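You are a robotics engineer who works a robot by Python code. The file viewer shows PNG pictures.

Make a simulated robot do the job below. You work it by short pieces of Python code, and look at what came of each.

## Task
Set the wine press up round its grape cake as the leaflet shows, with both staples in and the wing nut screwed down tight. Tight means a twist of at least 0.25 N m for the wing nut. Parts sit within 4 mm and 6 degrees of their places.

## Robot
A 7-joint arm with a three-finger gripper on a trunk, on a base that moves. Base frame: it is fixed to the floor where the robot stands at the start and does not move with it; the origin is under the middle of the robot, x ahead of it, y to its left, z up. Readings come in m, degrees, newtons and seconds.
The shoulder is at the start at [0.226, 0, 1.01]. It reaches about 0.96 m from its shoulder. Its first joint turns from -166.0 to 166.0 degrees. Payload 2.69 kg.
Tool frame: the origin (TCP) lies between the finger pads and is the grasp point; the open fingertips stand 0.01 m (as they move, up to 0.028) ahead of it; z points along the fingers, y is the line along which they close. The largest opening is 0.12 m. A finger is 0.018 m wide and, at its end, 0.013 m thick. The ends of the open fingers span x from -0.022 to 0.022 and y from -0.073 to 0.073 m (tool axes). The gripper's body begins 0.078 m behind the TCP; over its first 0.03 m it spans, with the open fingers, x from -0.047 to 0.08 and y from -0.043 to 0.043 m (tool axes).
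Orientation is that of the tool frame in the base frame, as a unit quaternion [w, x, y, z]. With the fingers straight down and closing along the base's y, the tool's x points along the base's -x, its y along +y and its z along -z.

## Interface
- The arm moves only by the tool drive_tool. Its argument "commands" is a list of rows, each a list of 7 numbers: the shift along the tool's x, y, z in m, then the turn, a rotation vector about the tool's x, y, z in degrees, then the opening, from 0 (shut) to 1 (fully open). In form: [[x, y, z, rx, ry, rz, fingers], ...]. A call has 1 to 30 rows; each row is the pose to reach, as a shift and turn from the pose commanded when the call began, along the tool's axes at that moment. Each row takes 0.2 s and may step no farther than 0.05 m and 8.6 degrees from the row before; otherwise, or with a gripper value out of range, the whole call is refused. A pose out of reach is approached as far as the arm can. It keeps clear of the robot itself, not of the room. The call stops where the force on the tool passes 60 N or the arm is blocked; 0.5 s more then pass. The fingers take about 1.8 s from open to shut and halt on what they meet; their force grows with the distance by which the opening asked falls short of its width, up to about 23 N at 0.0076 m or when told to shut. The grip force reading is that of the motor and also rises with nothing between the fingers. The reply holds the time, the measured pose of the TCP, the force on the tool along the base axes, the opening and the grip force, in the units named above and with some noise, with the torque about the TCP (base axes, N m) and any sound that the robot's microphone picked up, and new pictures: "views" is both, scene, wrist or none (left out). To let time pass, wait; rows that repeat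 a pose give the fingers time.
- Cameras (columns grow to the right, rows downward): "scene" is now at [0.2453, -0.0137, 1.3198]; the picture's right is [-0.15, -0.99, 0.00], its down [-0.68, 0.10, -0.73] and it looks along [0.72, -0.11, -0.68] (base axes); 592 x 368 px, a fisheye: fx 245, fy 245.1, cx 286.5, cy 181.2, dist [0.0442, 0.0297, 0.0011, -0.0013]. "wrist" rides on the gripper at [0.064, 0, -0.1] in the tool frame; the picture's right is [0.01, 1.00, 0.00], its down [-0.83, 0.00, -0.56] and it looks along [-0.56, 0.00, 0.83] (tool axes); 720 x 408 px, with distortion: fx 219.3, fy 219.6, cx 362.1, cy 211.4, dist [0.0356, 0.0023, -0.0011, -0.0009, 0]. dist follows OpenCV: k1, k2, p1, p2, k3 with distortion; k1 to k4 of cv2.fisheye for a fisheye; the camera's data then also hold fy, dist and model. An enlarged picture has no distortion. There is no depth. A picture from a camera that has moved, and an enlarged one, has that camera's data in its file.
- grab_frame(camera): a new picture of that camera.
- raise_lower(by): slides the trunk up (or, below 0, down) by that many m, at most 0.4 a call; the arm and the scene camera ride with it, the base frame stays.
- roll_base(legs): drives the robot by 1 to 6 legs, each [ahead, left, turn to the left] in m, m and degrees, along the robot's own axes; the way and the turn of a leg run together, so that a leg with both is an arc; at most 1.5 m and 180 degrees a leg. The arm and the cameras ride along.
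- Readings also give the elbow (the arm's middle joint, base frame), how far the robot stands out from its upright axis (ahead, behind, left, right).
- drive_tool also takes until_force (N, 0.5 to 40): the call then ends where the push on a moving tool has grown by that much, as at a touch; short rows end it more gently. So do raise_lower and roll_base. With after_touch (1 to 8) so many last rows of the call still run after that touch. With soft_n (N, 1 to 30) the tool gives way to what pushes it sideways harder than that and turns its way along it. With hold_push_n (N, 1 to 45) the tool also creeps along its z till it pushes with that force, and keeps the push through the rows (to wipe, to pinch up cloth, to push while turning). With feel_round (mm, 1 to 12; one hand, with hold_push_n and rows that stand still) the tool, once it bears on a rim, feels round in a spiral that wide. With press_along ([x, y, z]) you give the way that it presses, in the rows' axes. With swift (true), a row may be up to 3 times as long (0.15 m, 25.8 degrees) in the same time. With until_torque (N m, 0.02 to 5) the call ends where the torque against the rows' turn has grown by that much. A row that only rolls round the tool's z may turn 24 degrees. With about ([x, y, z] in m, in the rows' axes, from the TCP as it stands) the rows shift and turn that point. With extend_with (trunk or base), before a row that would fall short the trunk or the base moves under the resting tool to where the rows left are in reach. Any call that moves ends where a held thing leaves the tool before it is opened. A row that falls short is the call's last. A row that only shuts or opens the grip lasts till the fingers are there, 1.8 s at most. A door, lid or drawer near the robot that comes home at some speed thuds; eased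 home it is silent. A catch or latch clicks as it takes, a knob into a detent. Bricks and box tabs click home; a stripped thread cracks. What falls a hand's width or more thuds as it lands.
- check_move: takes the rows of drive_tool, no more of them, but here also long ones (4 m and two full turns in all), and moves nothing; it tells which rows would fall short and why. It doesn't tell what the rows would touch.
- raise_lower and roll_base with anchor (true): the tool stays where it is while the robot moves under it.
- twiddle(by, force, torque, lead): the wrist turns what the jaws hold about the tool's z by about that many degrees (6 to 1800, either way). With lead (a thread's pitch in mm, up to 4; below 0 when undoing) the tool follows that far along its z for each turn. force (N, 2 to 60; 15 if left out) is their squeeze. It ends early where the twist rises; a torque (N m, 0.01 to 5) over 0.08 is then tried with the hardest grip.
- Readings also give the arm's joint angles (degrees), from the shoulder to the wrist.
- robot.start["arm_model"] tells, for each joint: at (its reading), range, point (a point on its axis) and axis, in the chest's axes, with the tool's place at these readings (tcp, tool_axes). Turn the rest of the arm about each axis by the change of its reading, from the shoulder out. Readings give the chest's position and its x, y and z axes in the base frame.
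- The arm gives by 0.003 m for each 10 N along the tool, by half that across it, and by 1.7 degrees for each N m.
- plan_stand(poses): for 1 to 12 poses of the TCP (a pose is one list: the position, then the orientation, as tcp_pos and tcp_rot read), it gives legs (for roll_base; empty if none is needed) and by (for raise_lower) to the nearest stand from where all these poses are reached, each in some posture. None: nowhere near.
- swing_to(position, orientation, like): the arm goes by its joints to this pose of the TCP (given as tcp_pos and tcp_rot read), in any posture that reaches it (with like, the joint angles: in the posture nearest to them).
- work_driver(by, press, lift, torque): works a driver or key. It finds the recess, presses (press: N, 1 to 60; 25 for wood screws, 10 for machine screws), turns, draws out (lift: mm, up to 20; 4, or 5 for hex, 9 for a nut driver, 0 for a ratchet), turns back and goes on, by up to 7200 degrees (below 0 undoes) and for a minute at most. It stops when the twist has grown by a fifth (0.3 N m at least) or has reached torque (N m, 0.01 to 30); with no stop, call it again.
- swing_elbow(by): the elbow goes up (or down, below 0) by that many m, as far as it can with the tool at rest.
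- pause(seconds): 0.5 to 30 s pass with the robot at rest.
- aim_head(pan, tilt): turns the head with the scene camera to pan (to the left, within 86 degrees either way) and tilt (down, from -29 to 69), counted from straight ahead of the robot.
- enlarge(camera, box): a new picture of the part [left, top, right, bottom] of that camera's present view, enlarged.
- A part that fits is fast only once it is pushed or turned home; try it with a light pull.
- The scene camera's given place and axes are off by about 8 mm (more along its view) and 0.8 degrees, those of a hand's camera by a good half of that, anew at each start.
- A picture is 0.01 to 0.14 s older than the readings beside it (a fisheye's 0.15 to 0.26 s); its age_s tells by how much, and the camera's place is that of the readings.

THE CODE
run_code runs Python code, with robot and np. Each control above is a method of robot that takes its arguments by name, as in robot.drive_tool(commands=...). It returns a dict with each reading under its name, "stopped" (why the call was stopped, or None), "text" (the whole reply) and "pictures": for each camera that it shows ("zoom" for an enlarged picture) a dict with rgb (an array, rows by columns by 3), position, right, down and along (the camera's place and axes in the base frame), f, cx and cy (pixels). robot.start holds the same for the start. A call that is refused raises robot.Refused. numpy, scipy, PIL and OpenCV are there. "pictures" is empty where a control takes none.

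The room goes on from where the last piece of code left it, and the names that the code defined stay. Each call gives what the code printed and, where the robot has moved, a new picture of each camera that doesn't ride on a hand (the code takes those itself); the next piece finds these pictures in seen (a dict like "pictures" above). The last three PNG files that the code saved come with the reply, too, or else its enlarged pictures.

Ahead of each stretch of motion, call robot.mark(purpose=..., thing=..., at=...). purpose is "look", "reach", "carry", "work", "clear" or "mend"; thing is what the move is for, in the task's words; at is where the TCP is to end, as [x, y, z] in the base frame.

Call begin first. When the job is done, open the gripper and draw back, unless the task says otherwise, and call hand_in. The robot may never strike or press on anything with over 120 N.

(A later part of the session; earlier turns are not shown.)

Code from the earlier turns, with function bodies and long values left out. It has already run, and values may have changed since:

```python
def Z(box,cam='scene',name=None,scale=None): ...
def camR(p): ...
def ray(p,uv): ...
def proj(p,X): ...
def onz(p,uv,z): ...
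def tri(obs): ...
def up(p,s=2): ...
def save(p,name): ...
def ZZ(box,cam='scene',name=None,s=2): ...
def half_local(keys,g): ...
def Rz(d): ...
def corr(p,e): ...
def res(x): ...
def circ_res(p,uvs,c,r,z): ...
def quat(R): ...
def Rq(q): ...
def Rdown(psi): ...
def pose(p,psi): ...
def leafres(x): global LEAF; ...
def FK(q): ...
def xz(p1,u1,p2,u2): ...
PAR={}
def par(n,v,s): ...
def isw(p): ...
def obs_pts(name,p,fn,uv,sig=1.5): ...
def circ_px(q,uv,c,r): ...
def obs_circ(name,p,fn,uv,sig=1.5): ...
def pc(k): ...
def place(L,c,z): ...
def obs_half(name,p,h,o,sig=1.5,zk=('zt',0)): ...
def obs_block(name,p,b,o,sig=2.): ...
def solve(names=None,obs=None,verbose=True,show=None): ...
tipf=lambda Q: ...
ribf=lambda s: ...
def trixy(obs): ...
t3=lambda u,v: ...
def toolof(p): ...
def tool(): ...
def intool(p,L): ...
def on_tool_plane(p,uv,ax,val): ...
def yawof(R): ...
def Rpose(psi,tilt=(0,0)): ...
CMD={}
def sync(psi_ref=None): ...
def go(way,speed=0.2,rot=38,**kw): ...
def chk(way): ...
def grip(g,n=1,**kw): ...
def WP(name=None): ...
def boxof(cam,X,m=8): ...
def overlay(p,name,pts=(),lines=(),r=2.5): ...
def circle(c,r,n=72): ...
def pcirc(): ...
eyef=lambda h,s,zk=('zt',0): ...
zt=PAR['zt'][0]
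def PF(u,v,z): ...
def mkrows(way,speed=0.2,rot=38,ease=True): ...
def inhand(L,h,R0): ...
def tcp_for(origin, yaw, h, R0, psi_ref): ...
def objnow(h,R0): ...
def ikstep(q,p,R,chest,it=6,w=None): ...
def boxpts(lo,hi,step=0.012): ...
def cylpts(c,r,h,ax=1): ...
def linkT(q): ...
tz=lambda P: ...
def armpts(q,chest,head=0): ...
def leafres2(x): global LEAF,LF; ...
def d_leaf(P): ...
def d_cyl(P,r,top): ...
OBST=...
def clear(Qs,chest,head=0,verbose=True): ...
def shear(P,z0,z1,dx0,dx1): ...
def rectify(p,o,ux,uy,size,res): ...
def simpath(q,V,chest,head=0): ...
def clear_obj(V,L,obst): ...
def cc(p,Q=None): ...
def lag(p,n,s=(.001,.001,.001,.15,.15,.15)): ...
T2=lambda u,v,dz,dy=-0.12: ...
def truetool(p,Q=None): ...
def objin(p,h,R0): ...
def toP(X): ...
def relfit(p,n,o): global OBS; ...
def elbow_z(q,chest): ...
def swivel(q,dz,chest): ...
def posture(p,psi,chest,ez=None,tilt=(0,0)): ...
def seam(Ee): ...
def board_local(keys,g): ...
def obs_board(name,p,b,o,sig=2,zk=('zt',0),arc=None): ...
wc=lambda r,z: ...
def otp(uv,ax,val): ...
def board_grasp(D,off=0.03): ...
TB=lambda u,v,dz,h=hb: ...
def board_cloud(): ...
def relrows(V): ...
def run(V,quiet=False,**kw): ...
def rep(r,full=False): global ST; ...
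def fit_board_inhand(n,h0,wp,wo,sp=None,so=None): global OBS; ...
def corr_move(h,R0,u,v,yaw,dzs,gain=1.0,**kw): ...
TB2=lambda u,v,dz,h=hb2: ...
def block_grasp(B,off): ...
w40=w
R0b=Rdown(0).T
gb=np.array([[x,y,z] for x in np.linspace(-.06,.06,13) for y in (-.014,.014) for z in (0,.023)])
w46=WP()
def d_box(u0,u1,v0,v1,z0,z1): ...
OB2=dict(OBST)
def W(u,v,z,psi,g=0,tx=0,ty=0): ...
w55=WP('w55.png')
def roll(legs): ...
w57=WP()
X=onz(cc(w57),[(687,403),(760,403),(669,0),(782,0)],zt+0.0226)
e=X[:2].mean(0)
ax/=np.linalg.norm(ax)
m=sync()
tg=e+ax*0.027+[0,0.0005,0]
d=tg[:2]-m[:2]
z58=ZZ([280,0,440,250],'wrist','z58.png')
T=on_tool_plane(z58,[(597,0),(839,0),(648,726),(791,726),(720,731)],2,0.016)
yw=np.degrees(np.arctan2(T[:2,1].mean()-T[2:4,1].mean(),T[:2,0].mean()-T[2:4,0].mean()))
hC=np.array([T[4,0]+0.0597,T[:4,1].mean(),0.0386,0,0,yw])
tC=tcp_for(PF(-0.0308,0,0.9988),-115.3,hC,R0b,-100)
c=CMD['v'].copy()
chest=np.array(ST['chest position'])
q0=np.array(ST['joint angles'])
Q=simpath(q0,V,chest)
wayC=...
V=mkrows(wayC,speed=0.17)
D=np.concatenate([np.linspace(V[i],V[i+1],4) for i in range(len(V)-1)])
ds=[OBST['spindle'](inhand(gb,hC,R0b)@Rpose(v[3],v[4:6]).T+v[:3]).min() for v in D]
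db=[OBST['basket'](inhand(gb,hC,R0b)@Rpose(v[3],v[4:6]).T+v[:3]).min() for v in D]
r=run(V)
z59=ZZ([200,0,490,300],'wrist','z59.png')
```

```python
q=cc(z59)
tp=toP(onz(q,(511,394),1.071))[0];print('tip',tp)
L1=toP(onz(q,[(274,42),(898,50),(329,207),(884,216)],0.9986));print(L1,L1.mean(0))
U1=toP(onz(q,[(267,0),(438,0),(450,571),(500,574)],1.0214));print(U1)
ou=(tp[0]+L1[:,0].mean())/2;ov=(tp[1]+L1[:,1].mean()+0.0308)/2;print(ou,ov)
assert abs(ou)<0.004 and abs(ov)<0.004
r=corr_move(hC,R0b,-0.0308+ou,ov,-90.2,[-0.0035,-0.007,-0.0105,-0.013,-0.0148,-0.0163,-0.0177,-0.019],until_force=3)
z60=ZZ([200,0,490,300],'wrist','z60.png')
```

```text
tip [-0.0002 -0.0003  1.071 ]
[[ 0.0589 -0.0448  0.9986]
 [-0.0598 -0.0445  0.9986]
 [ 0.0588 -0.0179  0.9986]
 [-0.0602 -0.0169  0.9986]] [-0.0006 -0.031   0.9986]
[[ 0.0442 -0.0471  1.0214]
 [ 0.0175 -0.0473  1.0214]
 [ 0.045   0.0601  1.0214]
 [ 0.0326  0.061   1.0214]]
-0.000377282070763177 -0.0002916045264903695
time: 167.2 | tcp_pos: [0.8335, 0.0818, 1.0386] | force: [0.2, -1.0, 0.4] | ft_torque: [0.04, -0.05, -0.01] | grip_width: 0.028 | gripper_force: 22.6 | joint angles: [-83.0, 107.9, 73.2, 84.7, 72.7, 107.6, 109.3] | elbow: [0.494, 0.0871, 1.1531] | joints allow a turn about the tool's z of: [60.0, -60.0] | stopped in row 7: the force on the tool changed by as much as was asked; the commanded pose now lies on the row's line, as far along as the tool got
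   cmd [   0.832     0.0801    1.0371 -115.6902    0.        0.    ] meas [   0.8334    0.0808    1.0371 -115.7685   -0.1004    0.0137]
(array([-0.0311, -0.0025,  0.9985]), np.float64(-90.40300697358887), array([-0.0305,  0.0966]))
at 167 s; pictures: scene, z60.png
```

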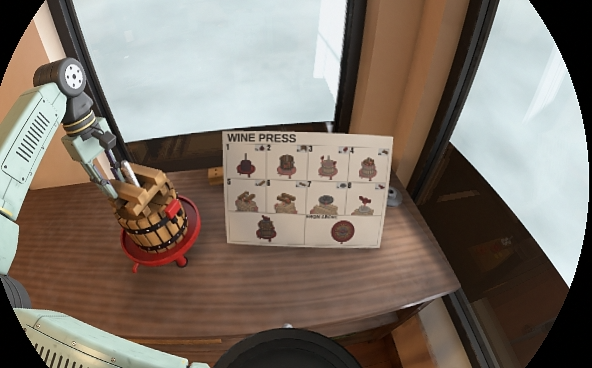

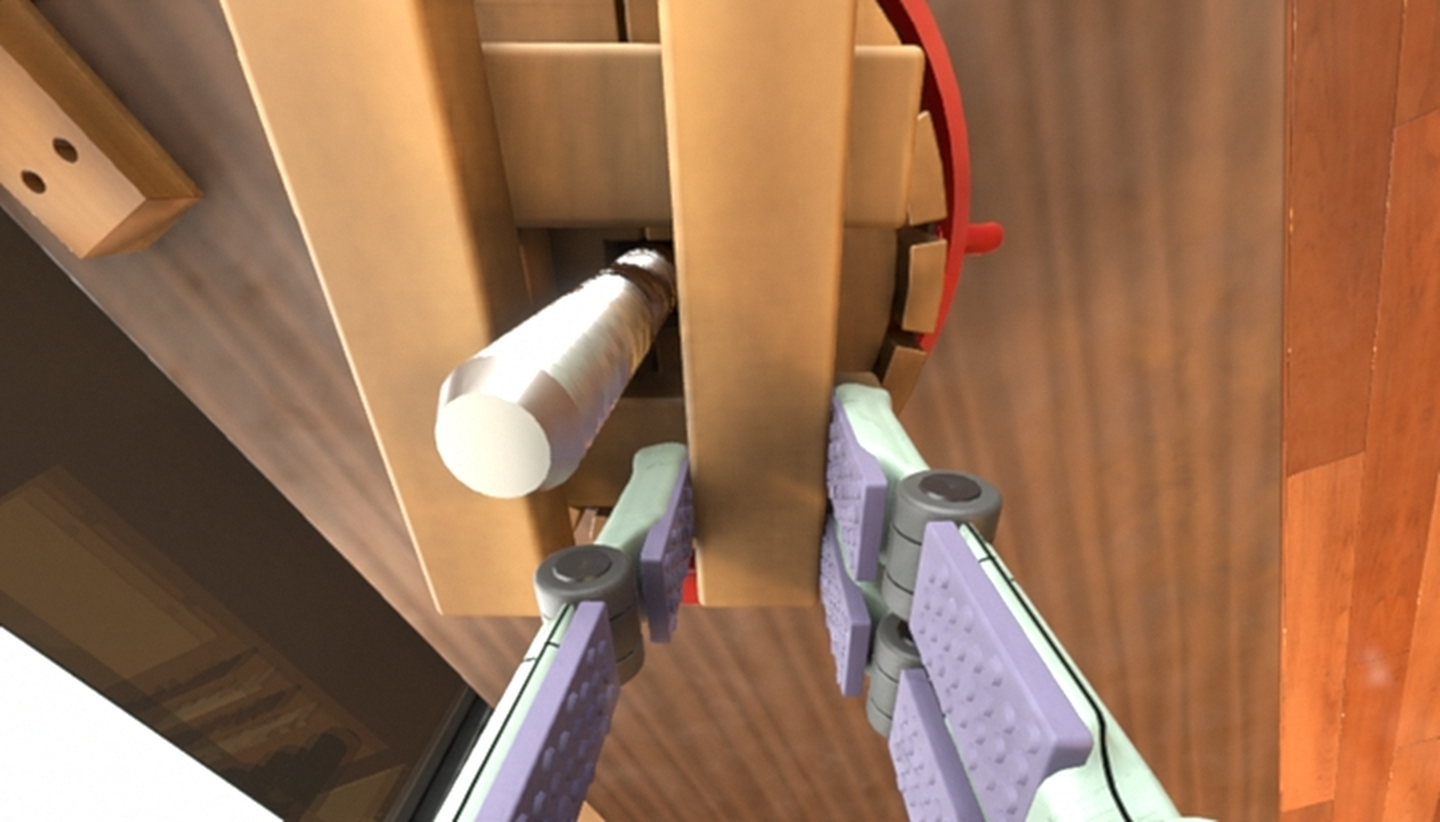

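```python
q=cc(z60)
print('tip',toP(onz(q,(493,445),1.071)))
print(toP(onz(q,[(483,43),(924,46),(517,227),(906,228)],0.9986)))
print(toP(onz(q,[(220,0),(415,0),(439,612),(500,616),(658,0),(857,0),(699,602),(819,602),(760,606)],1.0214)))
print(PAR['Wa'],PAR['wg'])
for bx,by in ((0.0,-0.44),(0.02,-0.44),(0.05,-0.44),(0.05,-0.35),(0.08,-0.30),(0.10,-0.25)):
    ch=np.array([bx+0.122,by+0.002,1.0345]);print('==',bx,by)
    for ty,tx in ((0,0),(-6,0),(-10,0),(-10,2),(-14,0)):
      out=[]
      for ez in (1.06,):
        pp=[0.911+0.025*np.sin(np.radians(ty)),-0.6685-0.025*np.sin(np.radians(tx)),0.821]
        wr=np.array(pp)-0.235*Rpose(0,(tx,ty))[:,2];dd=np.linalg.norm(wr-ch-[0.1,0,0])
        if dd>0.715: continue
        qq=posture(pp,0,ch,ez,(tx,ty));b=clear(qq,ch,verbose=False);out+=[round(dd,3),np.round(qq),b['leaf'][:2],b['rwall'][:2]]
      print(ty,tx,out)
```

```text
tip [[-0.001  -0.0027  1.071 ]]
[[ 0.0158 -0.0467  0.9986]
 [-0.0601 -0.0462  0.9986]
 [ 0.0161 -0.0192  0.9986]
 [-0.0603 -0.0187  0.9986]]
[[ 0.0433 -0.0485  1.0214]
 [ 0.0163 -0.0484  1.0214]
 [ 0.0442  0.0577  1.0214]
 [ 0.0302  0.059   1.0214]
 [-0.0175 -0.0484  1.0214]
 [-0.0453 -0.0483  1.0214]
 [-0.0167  0.0554  1.0214]
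 [-0.0446  0.0557  1.0214]
 [-0.0309  0.0567  1.0214]]
[ 0.9119 -0.6673] [0.0458 0.0082 0.0209 0.0241 0.0103]
== 0.0 -0.44
0 0 []
-6 0 [np.float64(0.701), array([ -0.,  95.,  99.,  40.,  84.,  84., -39.]), (0.017, 'fore'), (0.053, 'wrist')]
-10 0 [np.float64(0.684), array([ -5.,  95.,  97.,  49.,  89.,  81., -45.]), (0.021, 'fore'), (0.053, 'wrist')]
-10 2 [np.float64(0.687), array([ -3.,  95.,  97.,  48.,  90.,  82., -45.]), (0.028, 'fore'), (0.044, 'wrist')]
-14 0 [np.float64(0.667), array([ -8.,  95.,  96.,  57.,  93.,  78., -50.]), (0.028, 'fore'), (0.054, 'wrist')]
== 0.02 -0.44
0 0 [np.float64(0.708), array([  2.,  95., 100.,  35.,  79.,  88., -36.]), (0.006, 'fore'), (0.053, 'wrist')]
-6 0 [np.float64(0.682), array([ -5.,  95.,  96.,  50.,  87.,  84., -45.]), (0.01, 'fore'), (0.053, 'wrist')]
-10 0 [np.float64(0.665), array([ -8.,  95.,  95.,  58.,  91.,  82., -50.]), (0.017, 'fore'), (0.054, 'wrist')]
-10 2 [np.float64(0.669), array([ -7.,  95.,  95.,  56.,  92.,  83., -50.]), (0.022, 'fore'), (0.045, 'wrist')]
-14 0 [np.float64(0.649), array([-11.,  95.,  95.,  64.,  95.,  79., -54.]), (0.024, 'fore'), (0.055, 'wrist')]
== 0.05 -0.44
0 0 [np.float64(0.68), array([ -6.,  95.,  95.,  51.,  83.,  89., -45.]), (-0.002, 'fore'), (0.053, 'wrist')]
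-6 0 [np.float64(0.654), array([-10.,  94.,  94.,  62.,  89.,  85., -52.]), (0.004, 'fore'), (0.054, 'wrist')]
-10 0 [np.float64(0.637), array([-13.,  94.,  94.,  68.,  93.,  83., -56.]), (0.01, 'fore'), (0.055, 'wrist')]
-10 2 [np.float64(0.641), array([-11.,  94.,  94.,  67.,  94.,  84., -56.]), (0.015, 'fore'), (0.046, 'wrist')]
-14 0 [np.float64(0.621), array([-15.,  94.,  94.,  73.,  97.,  81., -59.]), (0.019, 'fore'), (0.056, 'wrist')]
== 0.05 -0.35
0 0 []
-6 0 [np.float64(0.691), array([  5.,  95.,  97.,  46.,  86.,  85., -51.]), (0.005, 'fore'), (0.054, 'wrist')]
-10 0 [np.float64(0.675), array([  2.,  95.,  96.,  53.,  91.,  82., -56.]), (0.01, 'fore'), (0.055, 'wrist')]
-10 2 [np.float64(0.679), array([  3.,  95.,  96.,  51.,  92.,  84., -55.]), (0.016, 'fore'), (0.046, 'wrist')]
-14 0 [np.float64(0.659), array([ -1.,  95.,  95.,  60.,  95.,  81., -60.]), (0.019, 'fore'), (0.056, 'wrist')]
== 0.08 -0.3
0 0 [np.float64(0.713), array([ 16.,  95., 103.,  31.,  76.,  88., -46.]), (-0.002, 'fore'), (0.053, 'wrist')]
-6 0 [np.float64(0.69), array([ 10.,  95.,  97.,  46.,  87.,  85., -56.]), (0.0, 'fore'), (0.055, 'wrist')]
-10 0 [np.float64(0.675), array([  7.,  95.,  96.,  53.,  92.,  83., -60.]), (0.005, 'fore'), (0.057, 'wrist')]
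-10 2 [np.float64(0.68), array([  8.,  95.,  96.,  51.,  92.,  85., -60.]), (0.01, 'fore'), (0.047, 'wrist')]
-14 0 [np.float64(0.66), array([  5.,  95.,  95.,  60.,  96.,  82., -65.]), (0.013, 'fore'), (0.058, 'wrist')]
== 0.1 -0.25
0 0 []
-6 0 [np.float64(0.702), array([ 17.,  95.,  99.,  39.,  85.,  85., -56.]), (-0.001, 'fore'), (0.055, 'wrist')]
-10 0 [np.float64(0.688), array([ 14.,  95.,  97.,  47.,  91.,  83., -62.]), (0.004, 'fore'), (0.057, 'wrist')]
-10 2 [np.float64(0.693), array([ 16.,  95.,  98.,  44.,  91.,  85., -61.]), (0.009, 'fore'), (0.048, 'wrist')]
-14 0 [np.float64(0.674), array([ 12.,  95.,  96.,  54.,  95.,  82., -67.]), (0.012, 'fore'), (0.059, 'wrist')]
at 167 s; pictures: none, as the robot has not moved
```

```python
print(onz(cc(w55),[(185,400),(330,478),(480,565)],0.0))
fl=[np.array([[-0.03+0.306*np.cos(a),-0.44+0.306*np.sin(a),z] for a in np.linspace(0,2*np.pi,60)]) for z in (0,)]
names=[k for k,v in globals().items() if isinstance(v,dict) and 'rgb' in v and 'along' in v]
best=[]
for k in names:
    p=globals()[k]
    try:
        X=np.array([[-0.25,-0.55,0.0],[-0.25,-0.55,0.4],[-0.1,-0.7,0]]);uv=proj(cc(p),X);H_,W_=p['rgb'].shape[:2]
        ok=((X-p['position'])@p['along']>0.2)&(uv[:,0]>0)&(uv[:,0]<W_)&(uv[:,1]>0)&(uv[:,1]<H_*0.8)
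        if ok.any(): best.append((k,np.round(p['position'],2).tolist(),np.round(uv).tolist()))
    except Exception as e: pass
for b in best: print(b)
overlay(w55,'f1.png',[],fl);overlay(w46,'f2.png',[],fl)
```

```text
[[-0.7596  0.6535  0.    ]
 [-0.8042  0.2474  0.    ]
 [-0.89   -0.3549  0.    ]]
('w', [1.08, -0.67, 1.01], [[704.0, 575.0], [699.0, 696.0], [745.0, 545.0]])
('W6', [0.69, -0.57, 1.06], [[1183.0, 169.0], [1476.0, 185.0], [1159.0, 66.0]])
('w6', [0.69, -0.57, 1.06], [[1267.0, 294.0], [1697.0, 343.0], [1222.0, 126.0]])
('w7', [0.78, 0.14, 1.1], [[244.0, 642.0], [174.0, 782.0], [326.0, 662.0]])
('W7', [0.78, 0.14, 1.1], [[533.0, 502.0], [477.0, 610.0], [595.0, 517.0]])
('W10', [0.85, -0.01, 1.13], [[664.0, 525.0], [650.0, 629.0], [722.0, 518.0]])
('W11', [1.15, -0.1, 0.99], [[822.0, 596.0], [850.0, 720.0], [872.0, 571.0]])
('W13', [0.95, 0.09, 1.12], [[966.0, 544.0], [1120.0, 669.0], [1038.0, 467.0]])
('W15', [1.16, -0.16, 1.0], [[802.0, 594.0], [824.0, 716.0], [851.0, 569.0]])
('w15n', [1.16, -0.16, 1.0], [[226.0, 702.0], [265.0, 929.0], [319.0, 655.0]])
('w19', [0.64, -0.12, 0.98], [[-24.0, 263.0], [-419.0, 429.0], [146.0, 388.0]])
('W22', [1.07, -0.51, 1.02], [[-18.0, 143.0], [-689.0, 124.0], [149.0, 237.0]])
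('w41', [1.08, -0.67, 0.92], [[699.0, 599.0], [693.0, 736.0], [742.0, 568.0]])
('w41w', [1.08, -0.67, 0.92], [[568.0, 612.0], [547.0, 1164.0], [749.0, 488.0]])
('w42', [1.08, -0.66, 0.92], [[699.0, 598.0], [694.0, 735.0], [743.0, 568.0]])
('w40', [1.08, -0.67, 1.01], [[704.0, 575.0], [699.0, 696.0], [745.0, 545.0]])
('w43', [0.87, -0.01, 1.13], [[1036.0, 422.0], [1143.0, 518.0], [1090.0, 362.0]])
('z43', [0.87, -0.01, 1.13], [[1157.0, 573.0], [1297.0, 705.0], [1229.0, 492.0]])
('z44', [0.86, -0.0, 1.11], [[1162.0, 577.0], [1306.0, 711.0], [1235.0, 494.0]])
('z45', [0.86, -0.0, 1.11], [[1162.0, 577.0], [1306.0, 711.0], [1235.0, 494.0]])
('w46', [0.63, 0.07, 0.95], [[380.0, 423.0], [226.0, 550.0], [462.0, 467.0]])
('z47', [0.62, 0.07, 0.91], [[147.0, 506.0], [-99.0, 722.0], [282.0, 581.0]])
('w50', [0.62, 0.17, 0.95], [[374.0, 435.0], [224.0, 564.0], [453.0, 480.0]])
('w55', [0.92, 0.03, 1.23], [[612.0, 509.0], [586.0, 603.0], [667.0, 509.0]])
('w56', [0.91, 0.22, 1.23], [[652.0, 534.0], [636.0, 628.0], [704.0, 533.0]])
('w57', [0.95, 0.24, 0.95], [[973.0, 559.0], [1054.0, 692.0], [1037.0, 526.0]])
at 167 s; pictures: f1.png, f2.png
```

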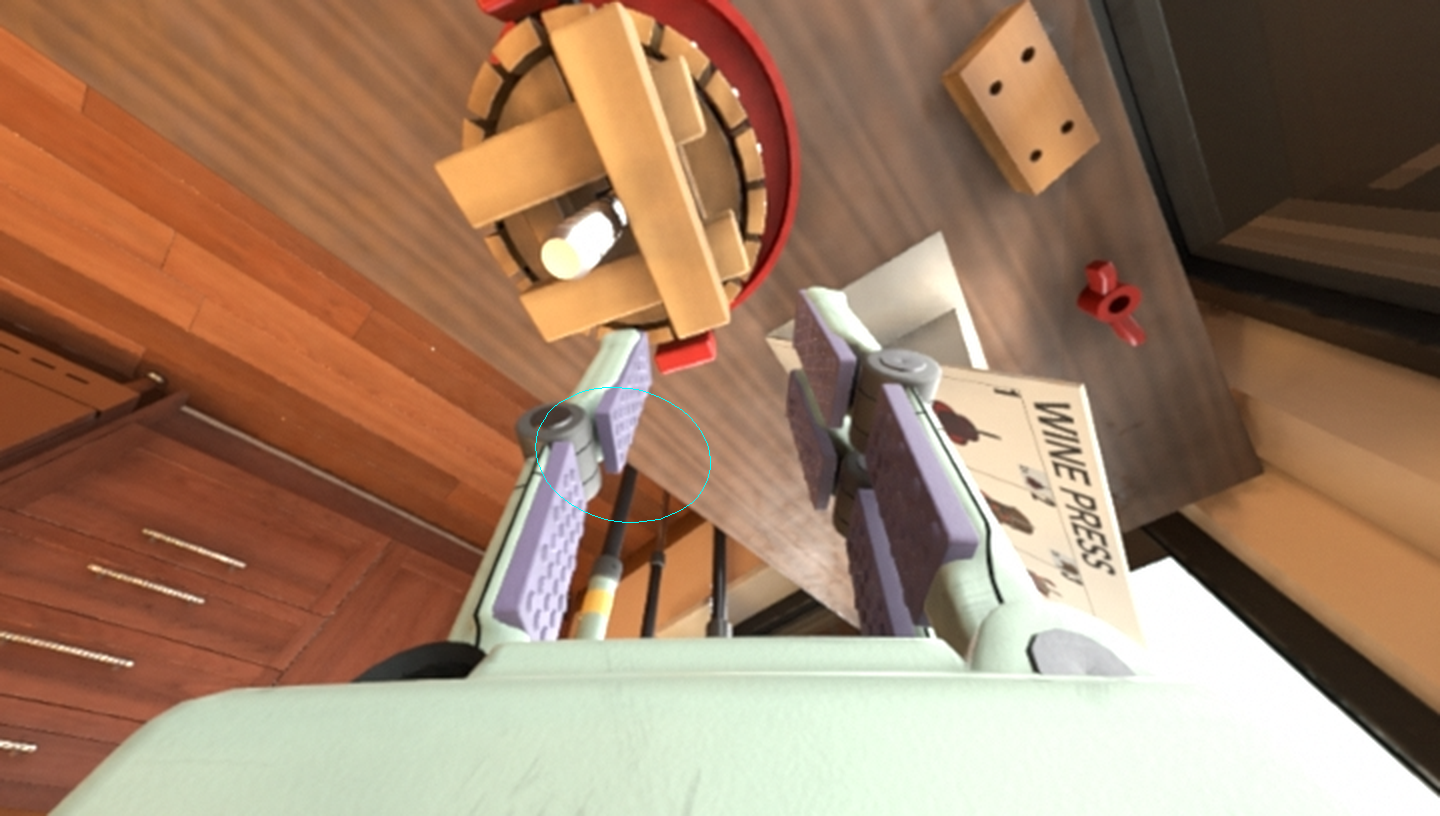

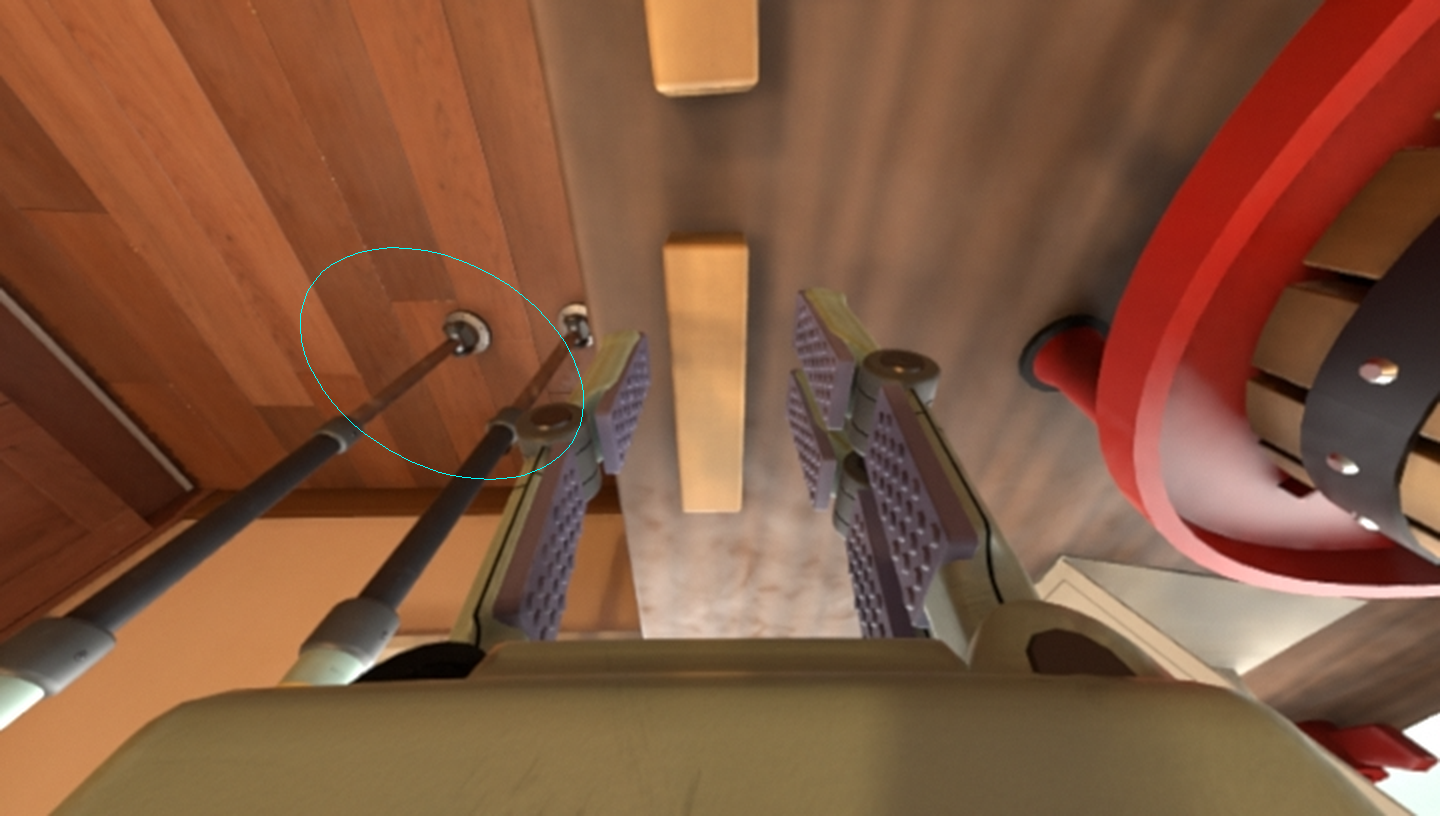

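```python
c=CMD['v'].copy();chest=np.array(ST['chest position']);q0=np.array(ST['joint angles'])
way=[[c[0]+0.001,c[1]+0.003,c[2]+0.028,c[3],0,0,.35],[0.785,0.085,1.10,-95,0,-2,.4],[0.76,-0.08,1.10,-55,0,-6,.48],[0.78,-0.28,1.09,-20,1,-10,.52]]
V=mkrows(way);Q=simpath(q0,V,chest);print(np.round(Q[-1]));b=clear(Q,chest);r=chk(way)
print([clear(q,chest,verbose=False)['spindle'][:2] for q in Q[:8]])
assert 'every row' in r['text'] and b['leaf'][0]>0.05
robot.mark(purpose='clear',thing='second upper block',at=[float(x) for x in c[:3]])
r=grip(0.35)
gW=np.array([0.9058,-0.6687,0.822,8,1.67,-11.9])
robot.mark(purpose='reach',thing='washer',at=[float(x) for x in gW[:3]])
r=go(way)
s61=ZZ(boxof('scene',np.array([PF(u,v,z) for u in (-.09,.09) for v in (-.1,.1) for z in (0.93,1.07)]),2),'scene','s61.png')
hd=np.radians(ST['robot x, y, heading'][2]);dxy=np.array([-0.01,-0.438])-ST['robot x, y, heading'][:2]
r=roll([[float(dxy[0]*np.cos(hd)+dxy[1]*np.sin(hd)),float(-dxy[0]*np.sin(hd)+dxy[1]*np.cos(hd)),0]])
c=CMD['v'].copy();chest=np.array(ST['chest position']);q0=np.array(ST['joint angles'])
way=[[0.66,-0.63,0.97,4,1.67,-11.9,.52],[0.78,-0.672,0.90,8,1.67,-11.9,.52],[0.87,-0.671,0.872,8,1.67,-11.9,.52],[gW[0]-0.005,gW[1],gW[2]+0.03,8,1.67,-11.9,.52]]
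V=mkrows(way+[list(gW)+[.52]]);Q=simpath(q0,V,chest);print(np.round(Q[-1]));b=clear(Q,chest);r=chk(way+[list(gW)+[.52]])
print([clear(q,chest,verbose=False)['leaf'][:2] for q in Q])
```

```text
[-64. 116.  55. 118.  59. 101. -45.]
{'leaf': (0.122, 'fing', 15), 'spindle': (0.001, 'fing', 0), 'basket': (0.052, 'fing', 0), 'rwall': (0.442, 'body', 15), 'bwall': (0.308, 'body', 0)}
16 every row is in reach
[(0.001, 'fing'), (0.004, 'fing'), (0.016, 'fing'), (0.027, 'fing'), (0.028, 'fing'), (0.029, 'fing'), (0.04, 'fing'), (0.059, 'fing')]
time: 168.2 | tcp_pos: [0.8339, 0.0827, 1.0393] | force: [-0.5, -0.3, 0.5] | mean force: [0.07, 0.24, 0.05] | ft_torque: [-0.01, -0.03, 0.0] | grip_width: 0.0423 | gripper_force: 0.0 | joint angles: [-83.0, 107.9, 73.1, 84.9, 72.7, 107.6, 109.2] | elbow: [0.4935, 0.0847, 1.1563] | joints allow a turn about the tool's z of: [60.0, -60.0]
   cmd [   0.832     0.0801    1.0371 -115.6902    0.        0.    ] meas [   0.8343    0.0808    1.0385 -115.8145   -0.0275    0.0102]
time: 171.9 | tcp_pos: [0.7803, -0.2787, 1.0925] | force: [0.4, 0.4, -0.1] | ft_torque: [-0.01, -0.01, -0.03] | grip_width: 0.0628 | gripper_force: 0.1 | joint angles: [-64.2, 116.7, 55.2, 117.8, 58.6, 100.6, -44.8] | elbow: [0.5817, 0.0234, 1.2133] | joints allow a turn about the tool's z of: [220.0, -30.0]
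   cmd [  0.78  -0.28   1.09 -20.     1.   -10.  ] meas [  0.7824  -0.2776   1.0909 -19.9753   0.7228  -9.7416]
time: 174.3 | tcp_pos: [0.5692, -0.4702, 1.0913] | force: [0.2, -0.1, -0.1] | ft_torque: [-0.04, -0.03, -0.04] | grip_width: 0.0628 | gripper_force: 0.0 | joint angles: [-64.3, 116.6, 55.1, 117.9, 58.6, 100.6, -44.7] | elbow: [0.3723, -0.1623, 1.2157]
[-0.0148, -0.4364, 0.3] [  0.5686  -0.4725   1.0904 -20.1307   1.     -10.    ] [  0.571   -0.47     1.0913 -20.106    0.6731  -9.7999]
[ -3.  94.  96.  46.  92.  81. -52.]
{'leaf': (0.032, 'fore', 15), 'spindle': (0.399, 'elbow', 4), 'basket': (0.34, 'elbow', 6), 'rwall': (0.045, 'wrist', 11), 'bwall': (0.229, 'cam', 15)}
16 every row is in reach
[(0.258, 'fing'), (0.236, 'fing'), (0.211, 'fing'), (0.185, 'fing'), (0.159, 'fing'), (0.131, 'fing'), (0.104, 'fing'), (0.079, 'fing'), (0.063, 'fing'), (0.06, 'fing'), (0.051, 'body'), (0.043, 'body'), (0.041, 'body'), (0.041, 'fore'), (0.034, 'fore'), (0.032, 'fore')]
at 174 s; pictures: scene, s61.png
```

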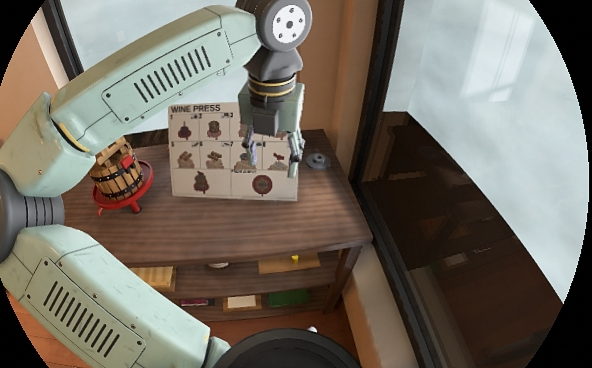

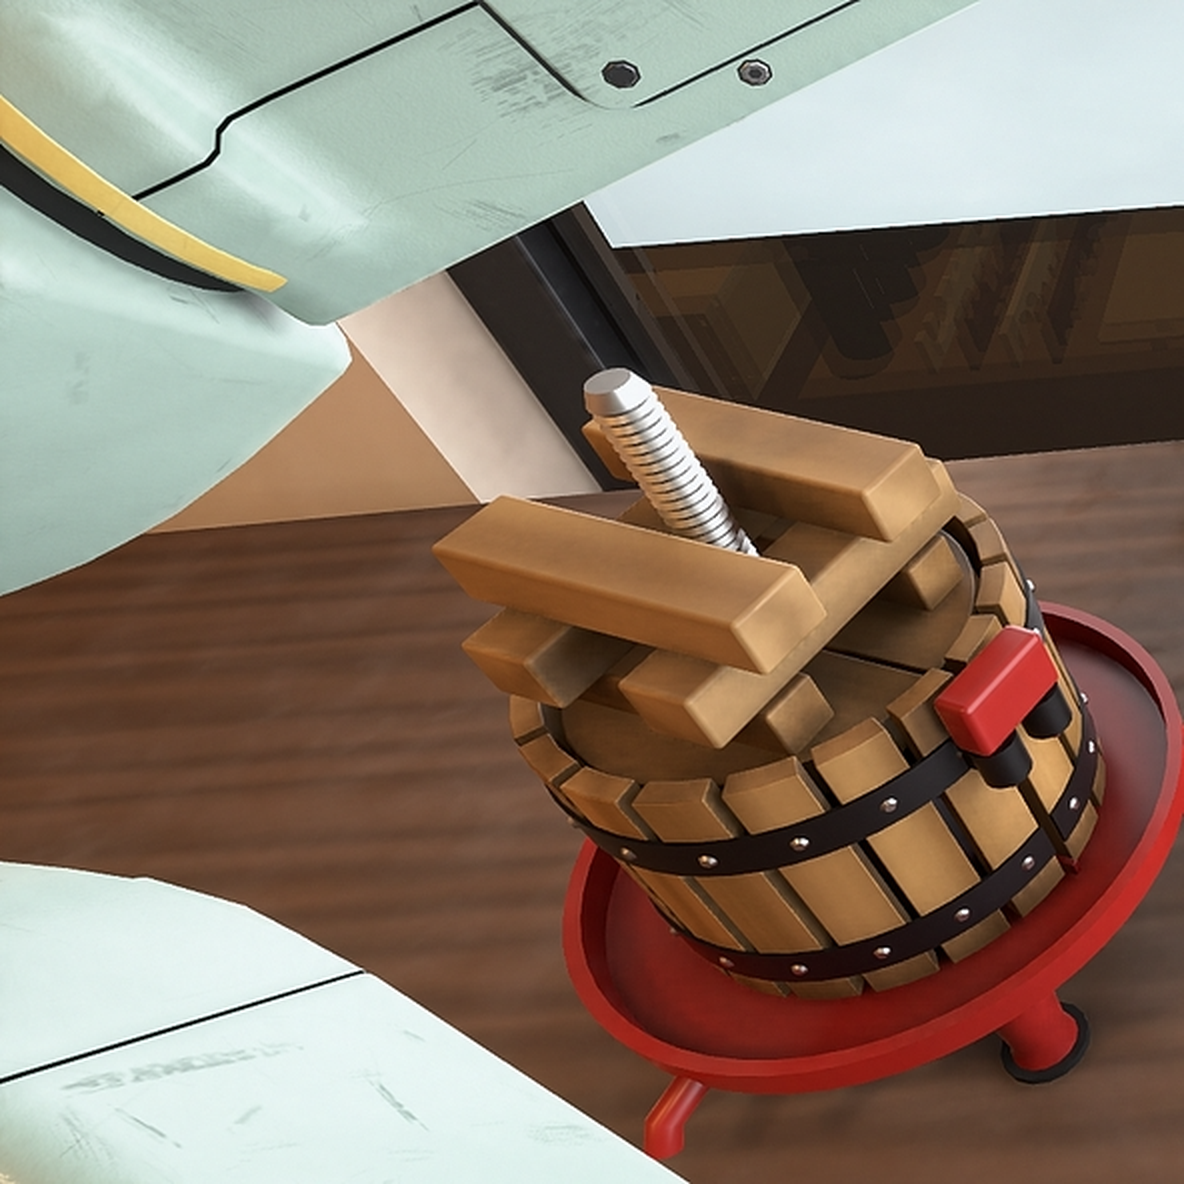

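```python
s62=ZZ([270,60,420,260]);
LFc=np.array([(0.733,-0.557,0.781),(0.882,-0.5875,1.041)])
overlay(s62,'s62.png',[LFc],[LFc,np.array([[0.9119+0.0458*np.cos(a),-0.6673+0.0458*np.sin(a),zt+0.0082] for a in np.linspace(0,6.3,40)]),np.array([[0.575,-0.775,zt],[1.207,-0.775,zt],[1.207,-0.775,1.3]])])
overlay(w40,'f1.png',[],[np.array([[x,-0.775,z] for x in np.linspace(0.6,1.1,30)]) for z in (zt,0.9,1.0)])
```

```text
at 174 s; pictures: s62.png, f1.png
```

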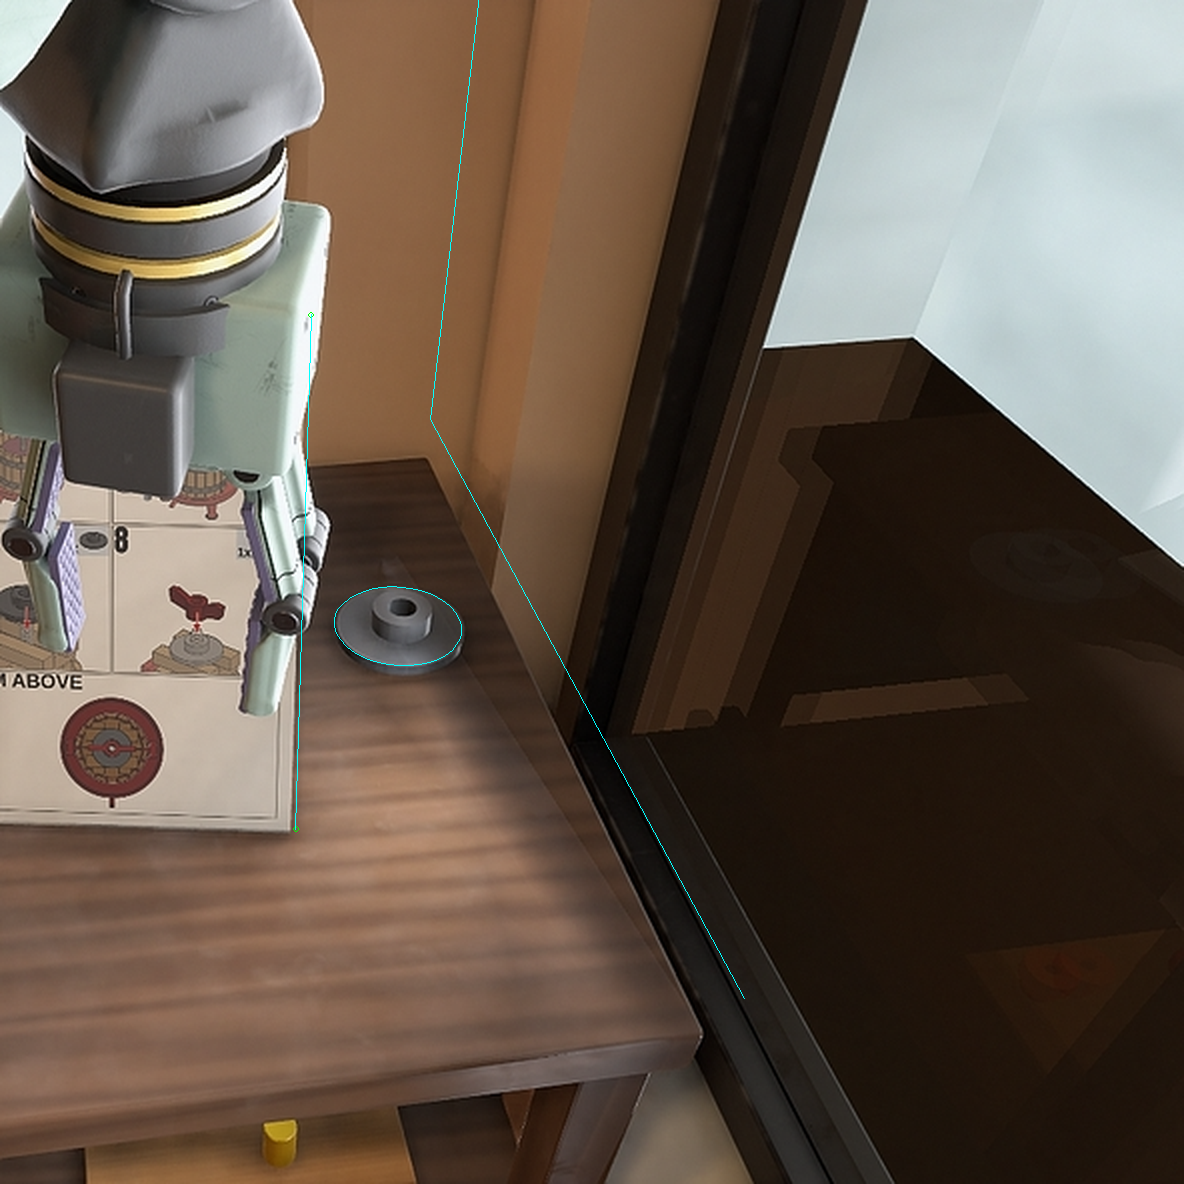

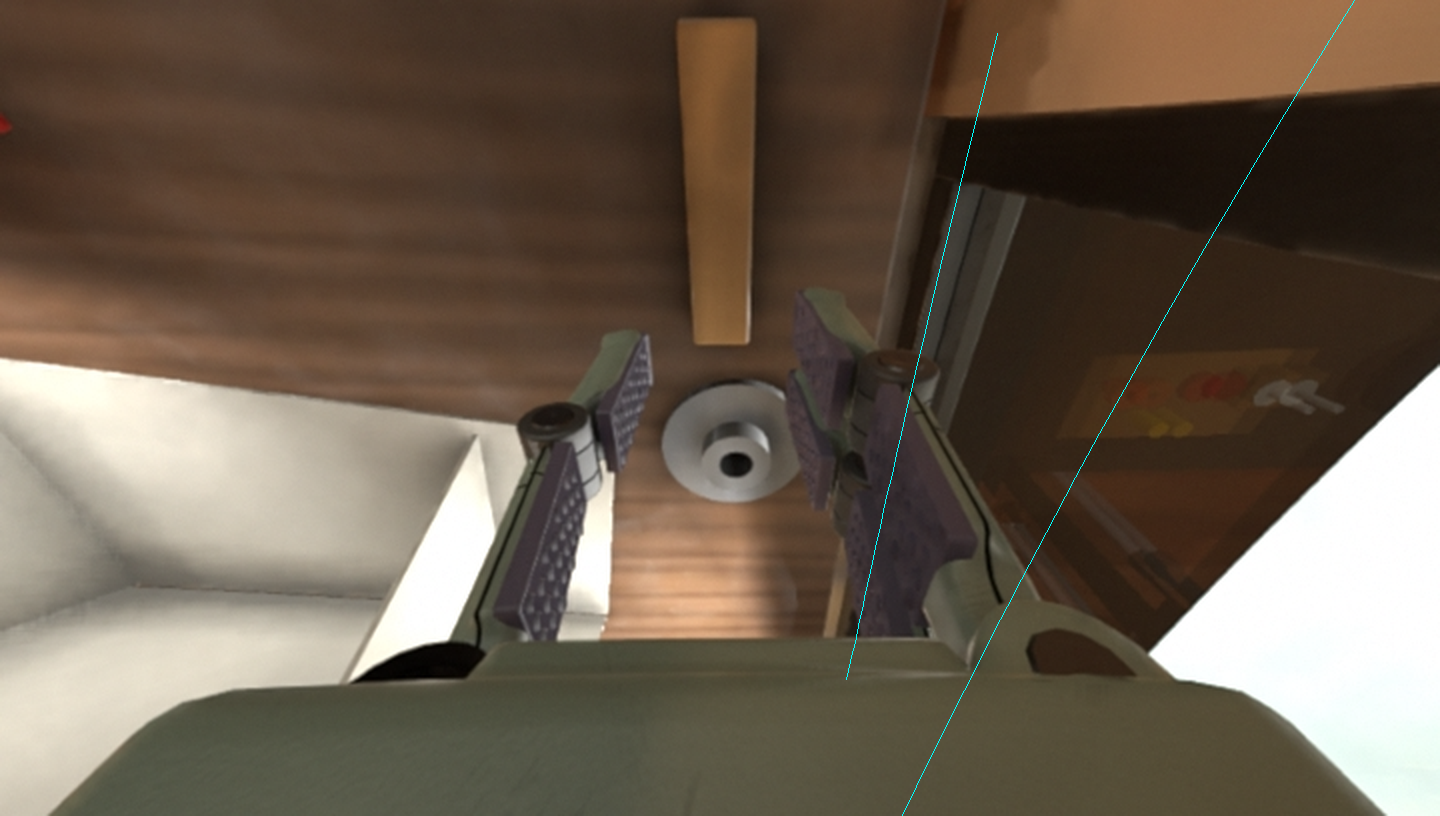

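```python
r=go(way,speed=0.17)
clear(np.array(ST['joint angles']),np.array(ST['chest position']))
z63=ZZ([260,90,460,270],'wrist');
def ring(c,r,z,n=60): return np.array([[c[0]+r*np.cos(a),c[1]+r*np.sin(a),z] for a in np.linspace(0,2*np.pi,n)])
Wc=PAR['Wa']
overlay(z63,'z63.png',[],[ring(Wc,0.0458,zt+0.0082),ring(Wc,0.0209,zt+0.0241),ring(Wc,0.0103,zt+0.0241)])
s63=ZZ([230,40,370,190],'scene','s63.png')
```

```text
time: 178.0 | tcp_pos: [0.8989, -0.6675, 0.8541] | force: [0.1, 0.5, -0.4] | ft_torque: [0.01, -0.01, 0.02] | grip_width: 0.0628 | gripper_force: 0.1 | joint angles: [-3.4, 97.6, 96.7, 48.4, 89.2, 82.6, -52.5] | elbow: [0.5681, -0.4458, 1.077] | joints allow a turn about the tool's z of: [220.0, -120.0]
   cmd [  0.9008  -0.6687   0.852    8.       1.67   -11.9   ] meas [  0.9     -0.669    0.8537   7.8521   1.4221 -11.6904]
{'leaf': (0.049, 'fore', 0), 'spindle': (0.497, 'elbow', 0), 'basket': (0.41, 'elbow', 0), 'rwall': (0.041, 'wrist', 0), 'bwall': (0.237, 'cam', 0)}
at 178 s; pictures: scene, z63.png, s63.png
```

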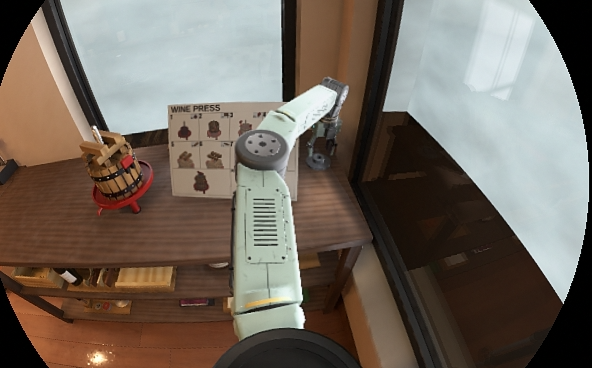

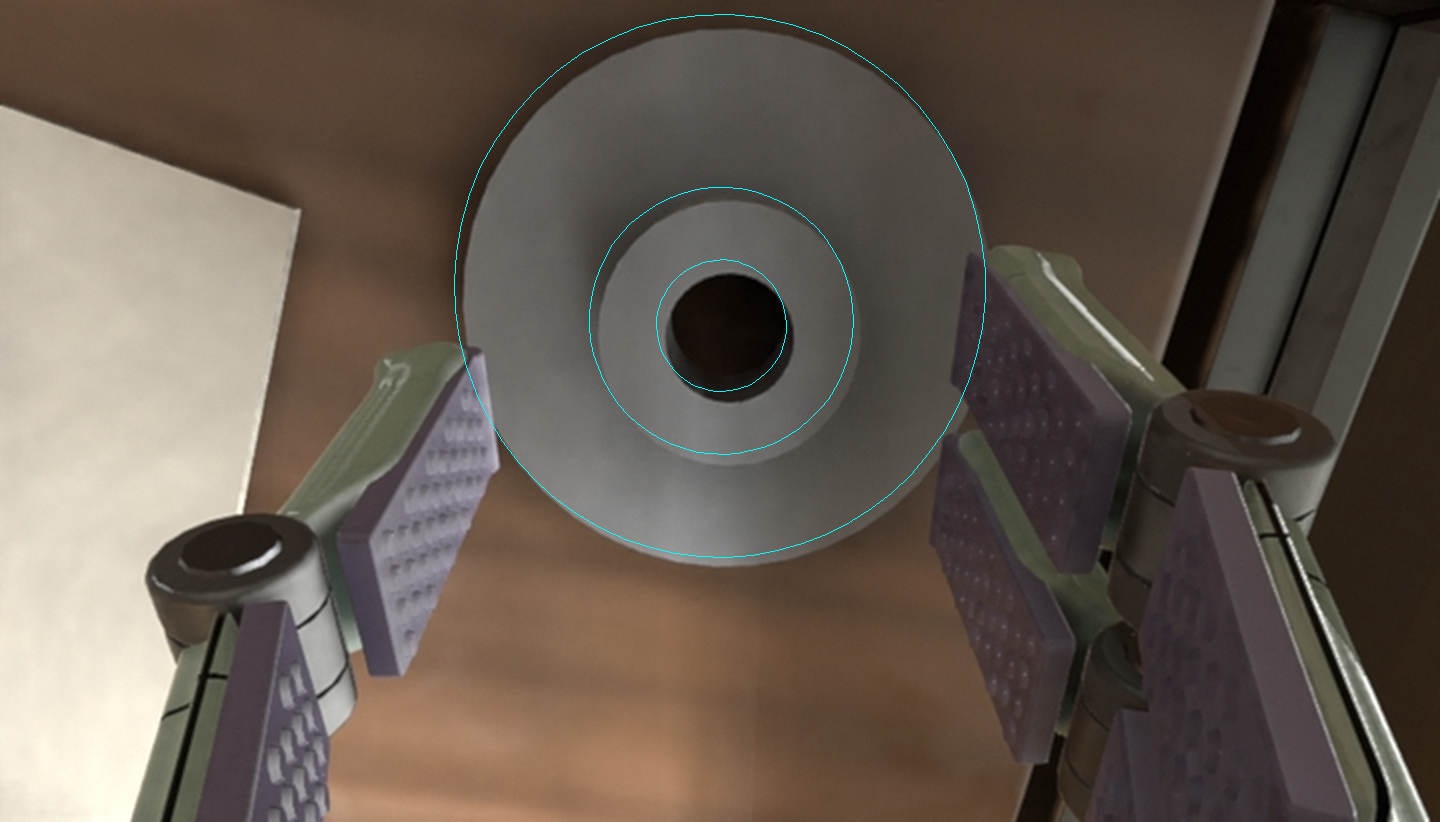

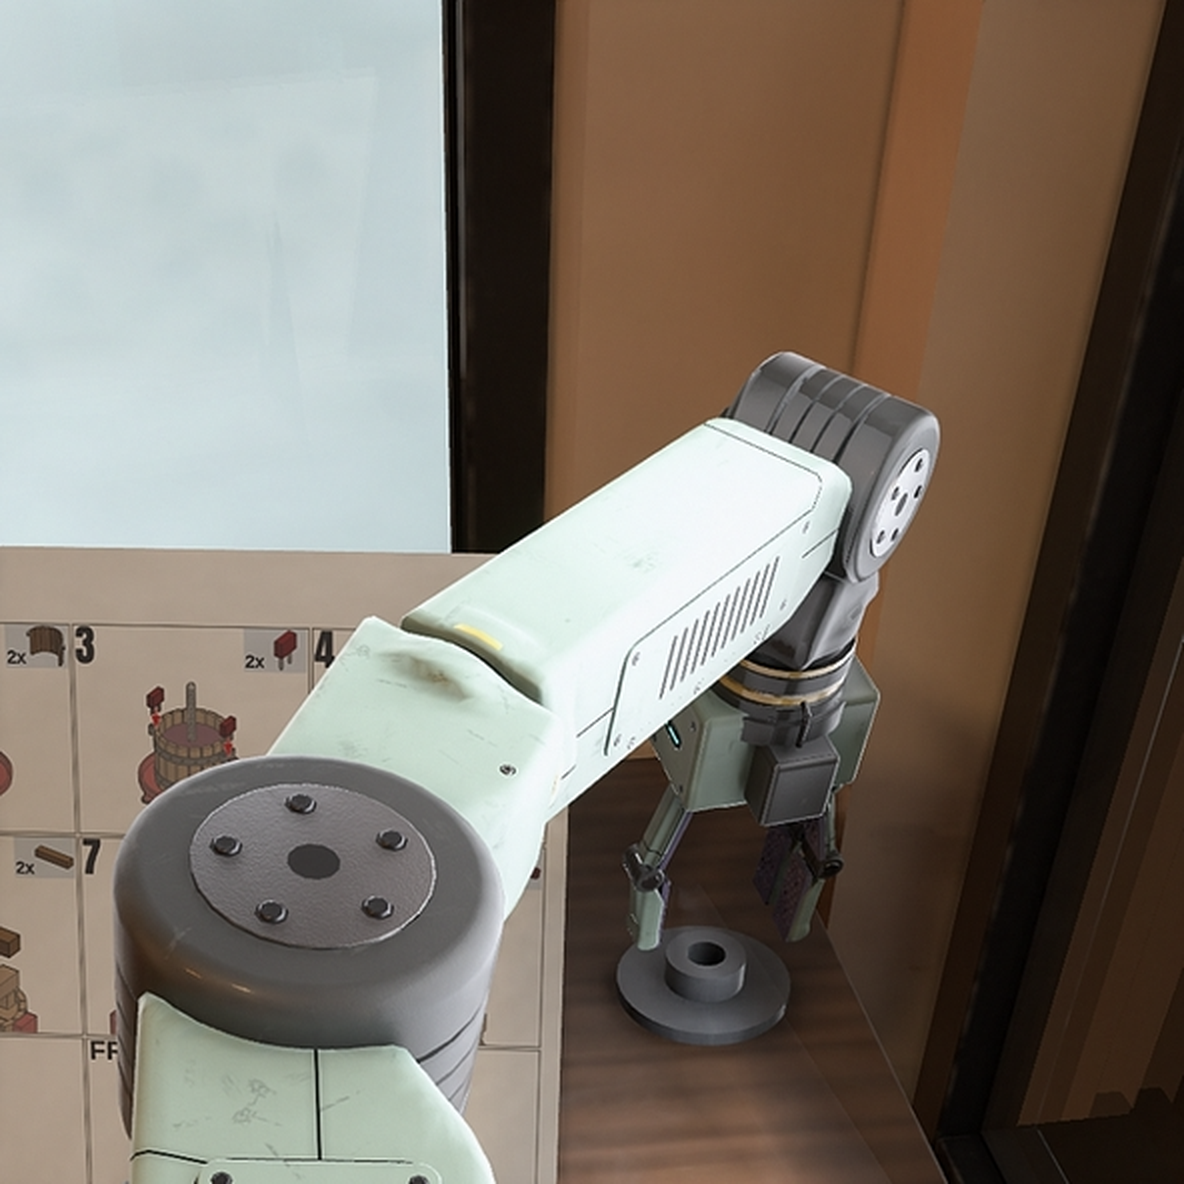

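```python
q=cc(z63)
Hh=onz(q,[(665,338),(794,338),(729,273),(729,403),(598,333),(860,333),(729,200),(729,465)],zt+0.0241);print(Hh.mean(0),np.linalg.norm(Hh-Hh.mean(0),axis=1))
print('finger gap',on_tool_plane(z63,[(951,380),(944,436),(969,254),(930,541)],1,0.0314),on_tool_plane(z63,[(483,352),(499,468)],1,-0.0314))
m=sync();c=CMD['v'].copy();t,R=tool()
cp=np.r_[Hh.mean(0)[:2],0.7965];tg=cp+R[:,2]*(0.8215-0.7965)/R[2,2];d=tg-m[:3];print(tg,d)
rows=[list(c[:3]+d*f)+list(c[3:])+[g] for f,g in ((.2,.52),(.45,.5),(.7,.48),(.9,.48),(1,.48))]
r=run(rows,until_force=3)
clear(np.array(ST['joint angles']),np.array(ST['chest position']))
z64=ZZ([260,110,460,270],'wrist','z64.png')
```

```text
[ 0.9105 -0.6687  0.8019] [0.0102 0.0103 0.0099 0.0106 0.0208 0.0208 0.0207 0.0212]
finger gap [[ 0.003   0.0314  0.0289]
 [-0.0055  0.0314  0.0285]
 [ 0.0206  0.0314  0.0284]
 [-0.0232  0.0314  0.0283]] [[ 0.0089 -0.0314  0.0242]
 [-0.0083 -0.0314  0.0242]]
[ 0.9053 -0.6694  0.8215] [ 0.0053 -0.0004 -0.0322]
time: 179.7 | tcp_pos: [0.9064, -0.6677, 0.8222] | force: [-0.3, 0.2, -0.1] | ft_torque: [0.0, 0.02, 0.06] | grip_width: 0.0563 | gripper_force: 0.0 | joint angles: [-2.4, 94.9, 97.8, 46.4, 90.2, 80.2, -51.8] | elbow: [0.5724, -0.4535, 1.0617] | joints allow a turn about the tool's z of: [220.0, -120.0]
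   cmd [  0.9061  -0.6691   0.8198   8.       1.67   -11.9   ] meas [  0.9047  -0.6681   0.8206   7.8415   1.3902 -11.5623]
{'leaf': (0.037, 'fore', 0), 'spindle': (0.502, 'elbow', 0), 'basket': (0.413, 'elbow', 0), 'rwall': (0.04, 'wrist', 0), 'bwall': (0.231, 'cam', 0)}
at 180 s; pictures: scene, z64.png
```

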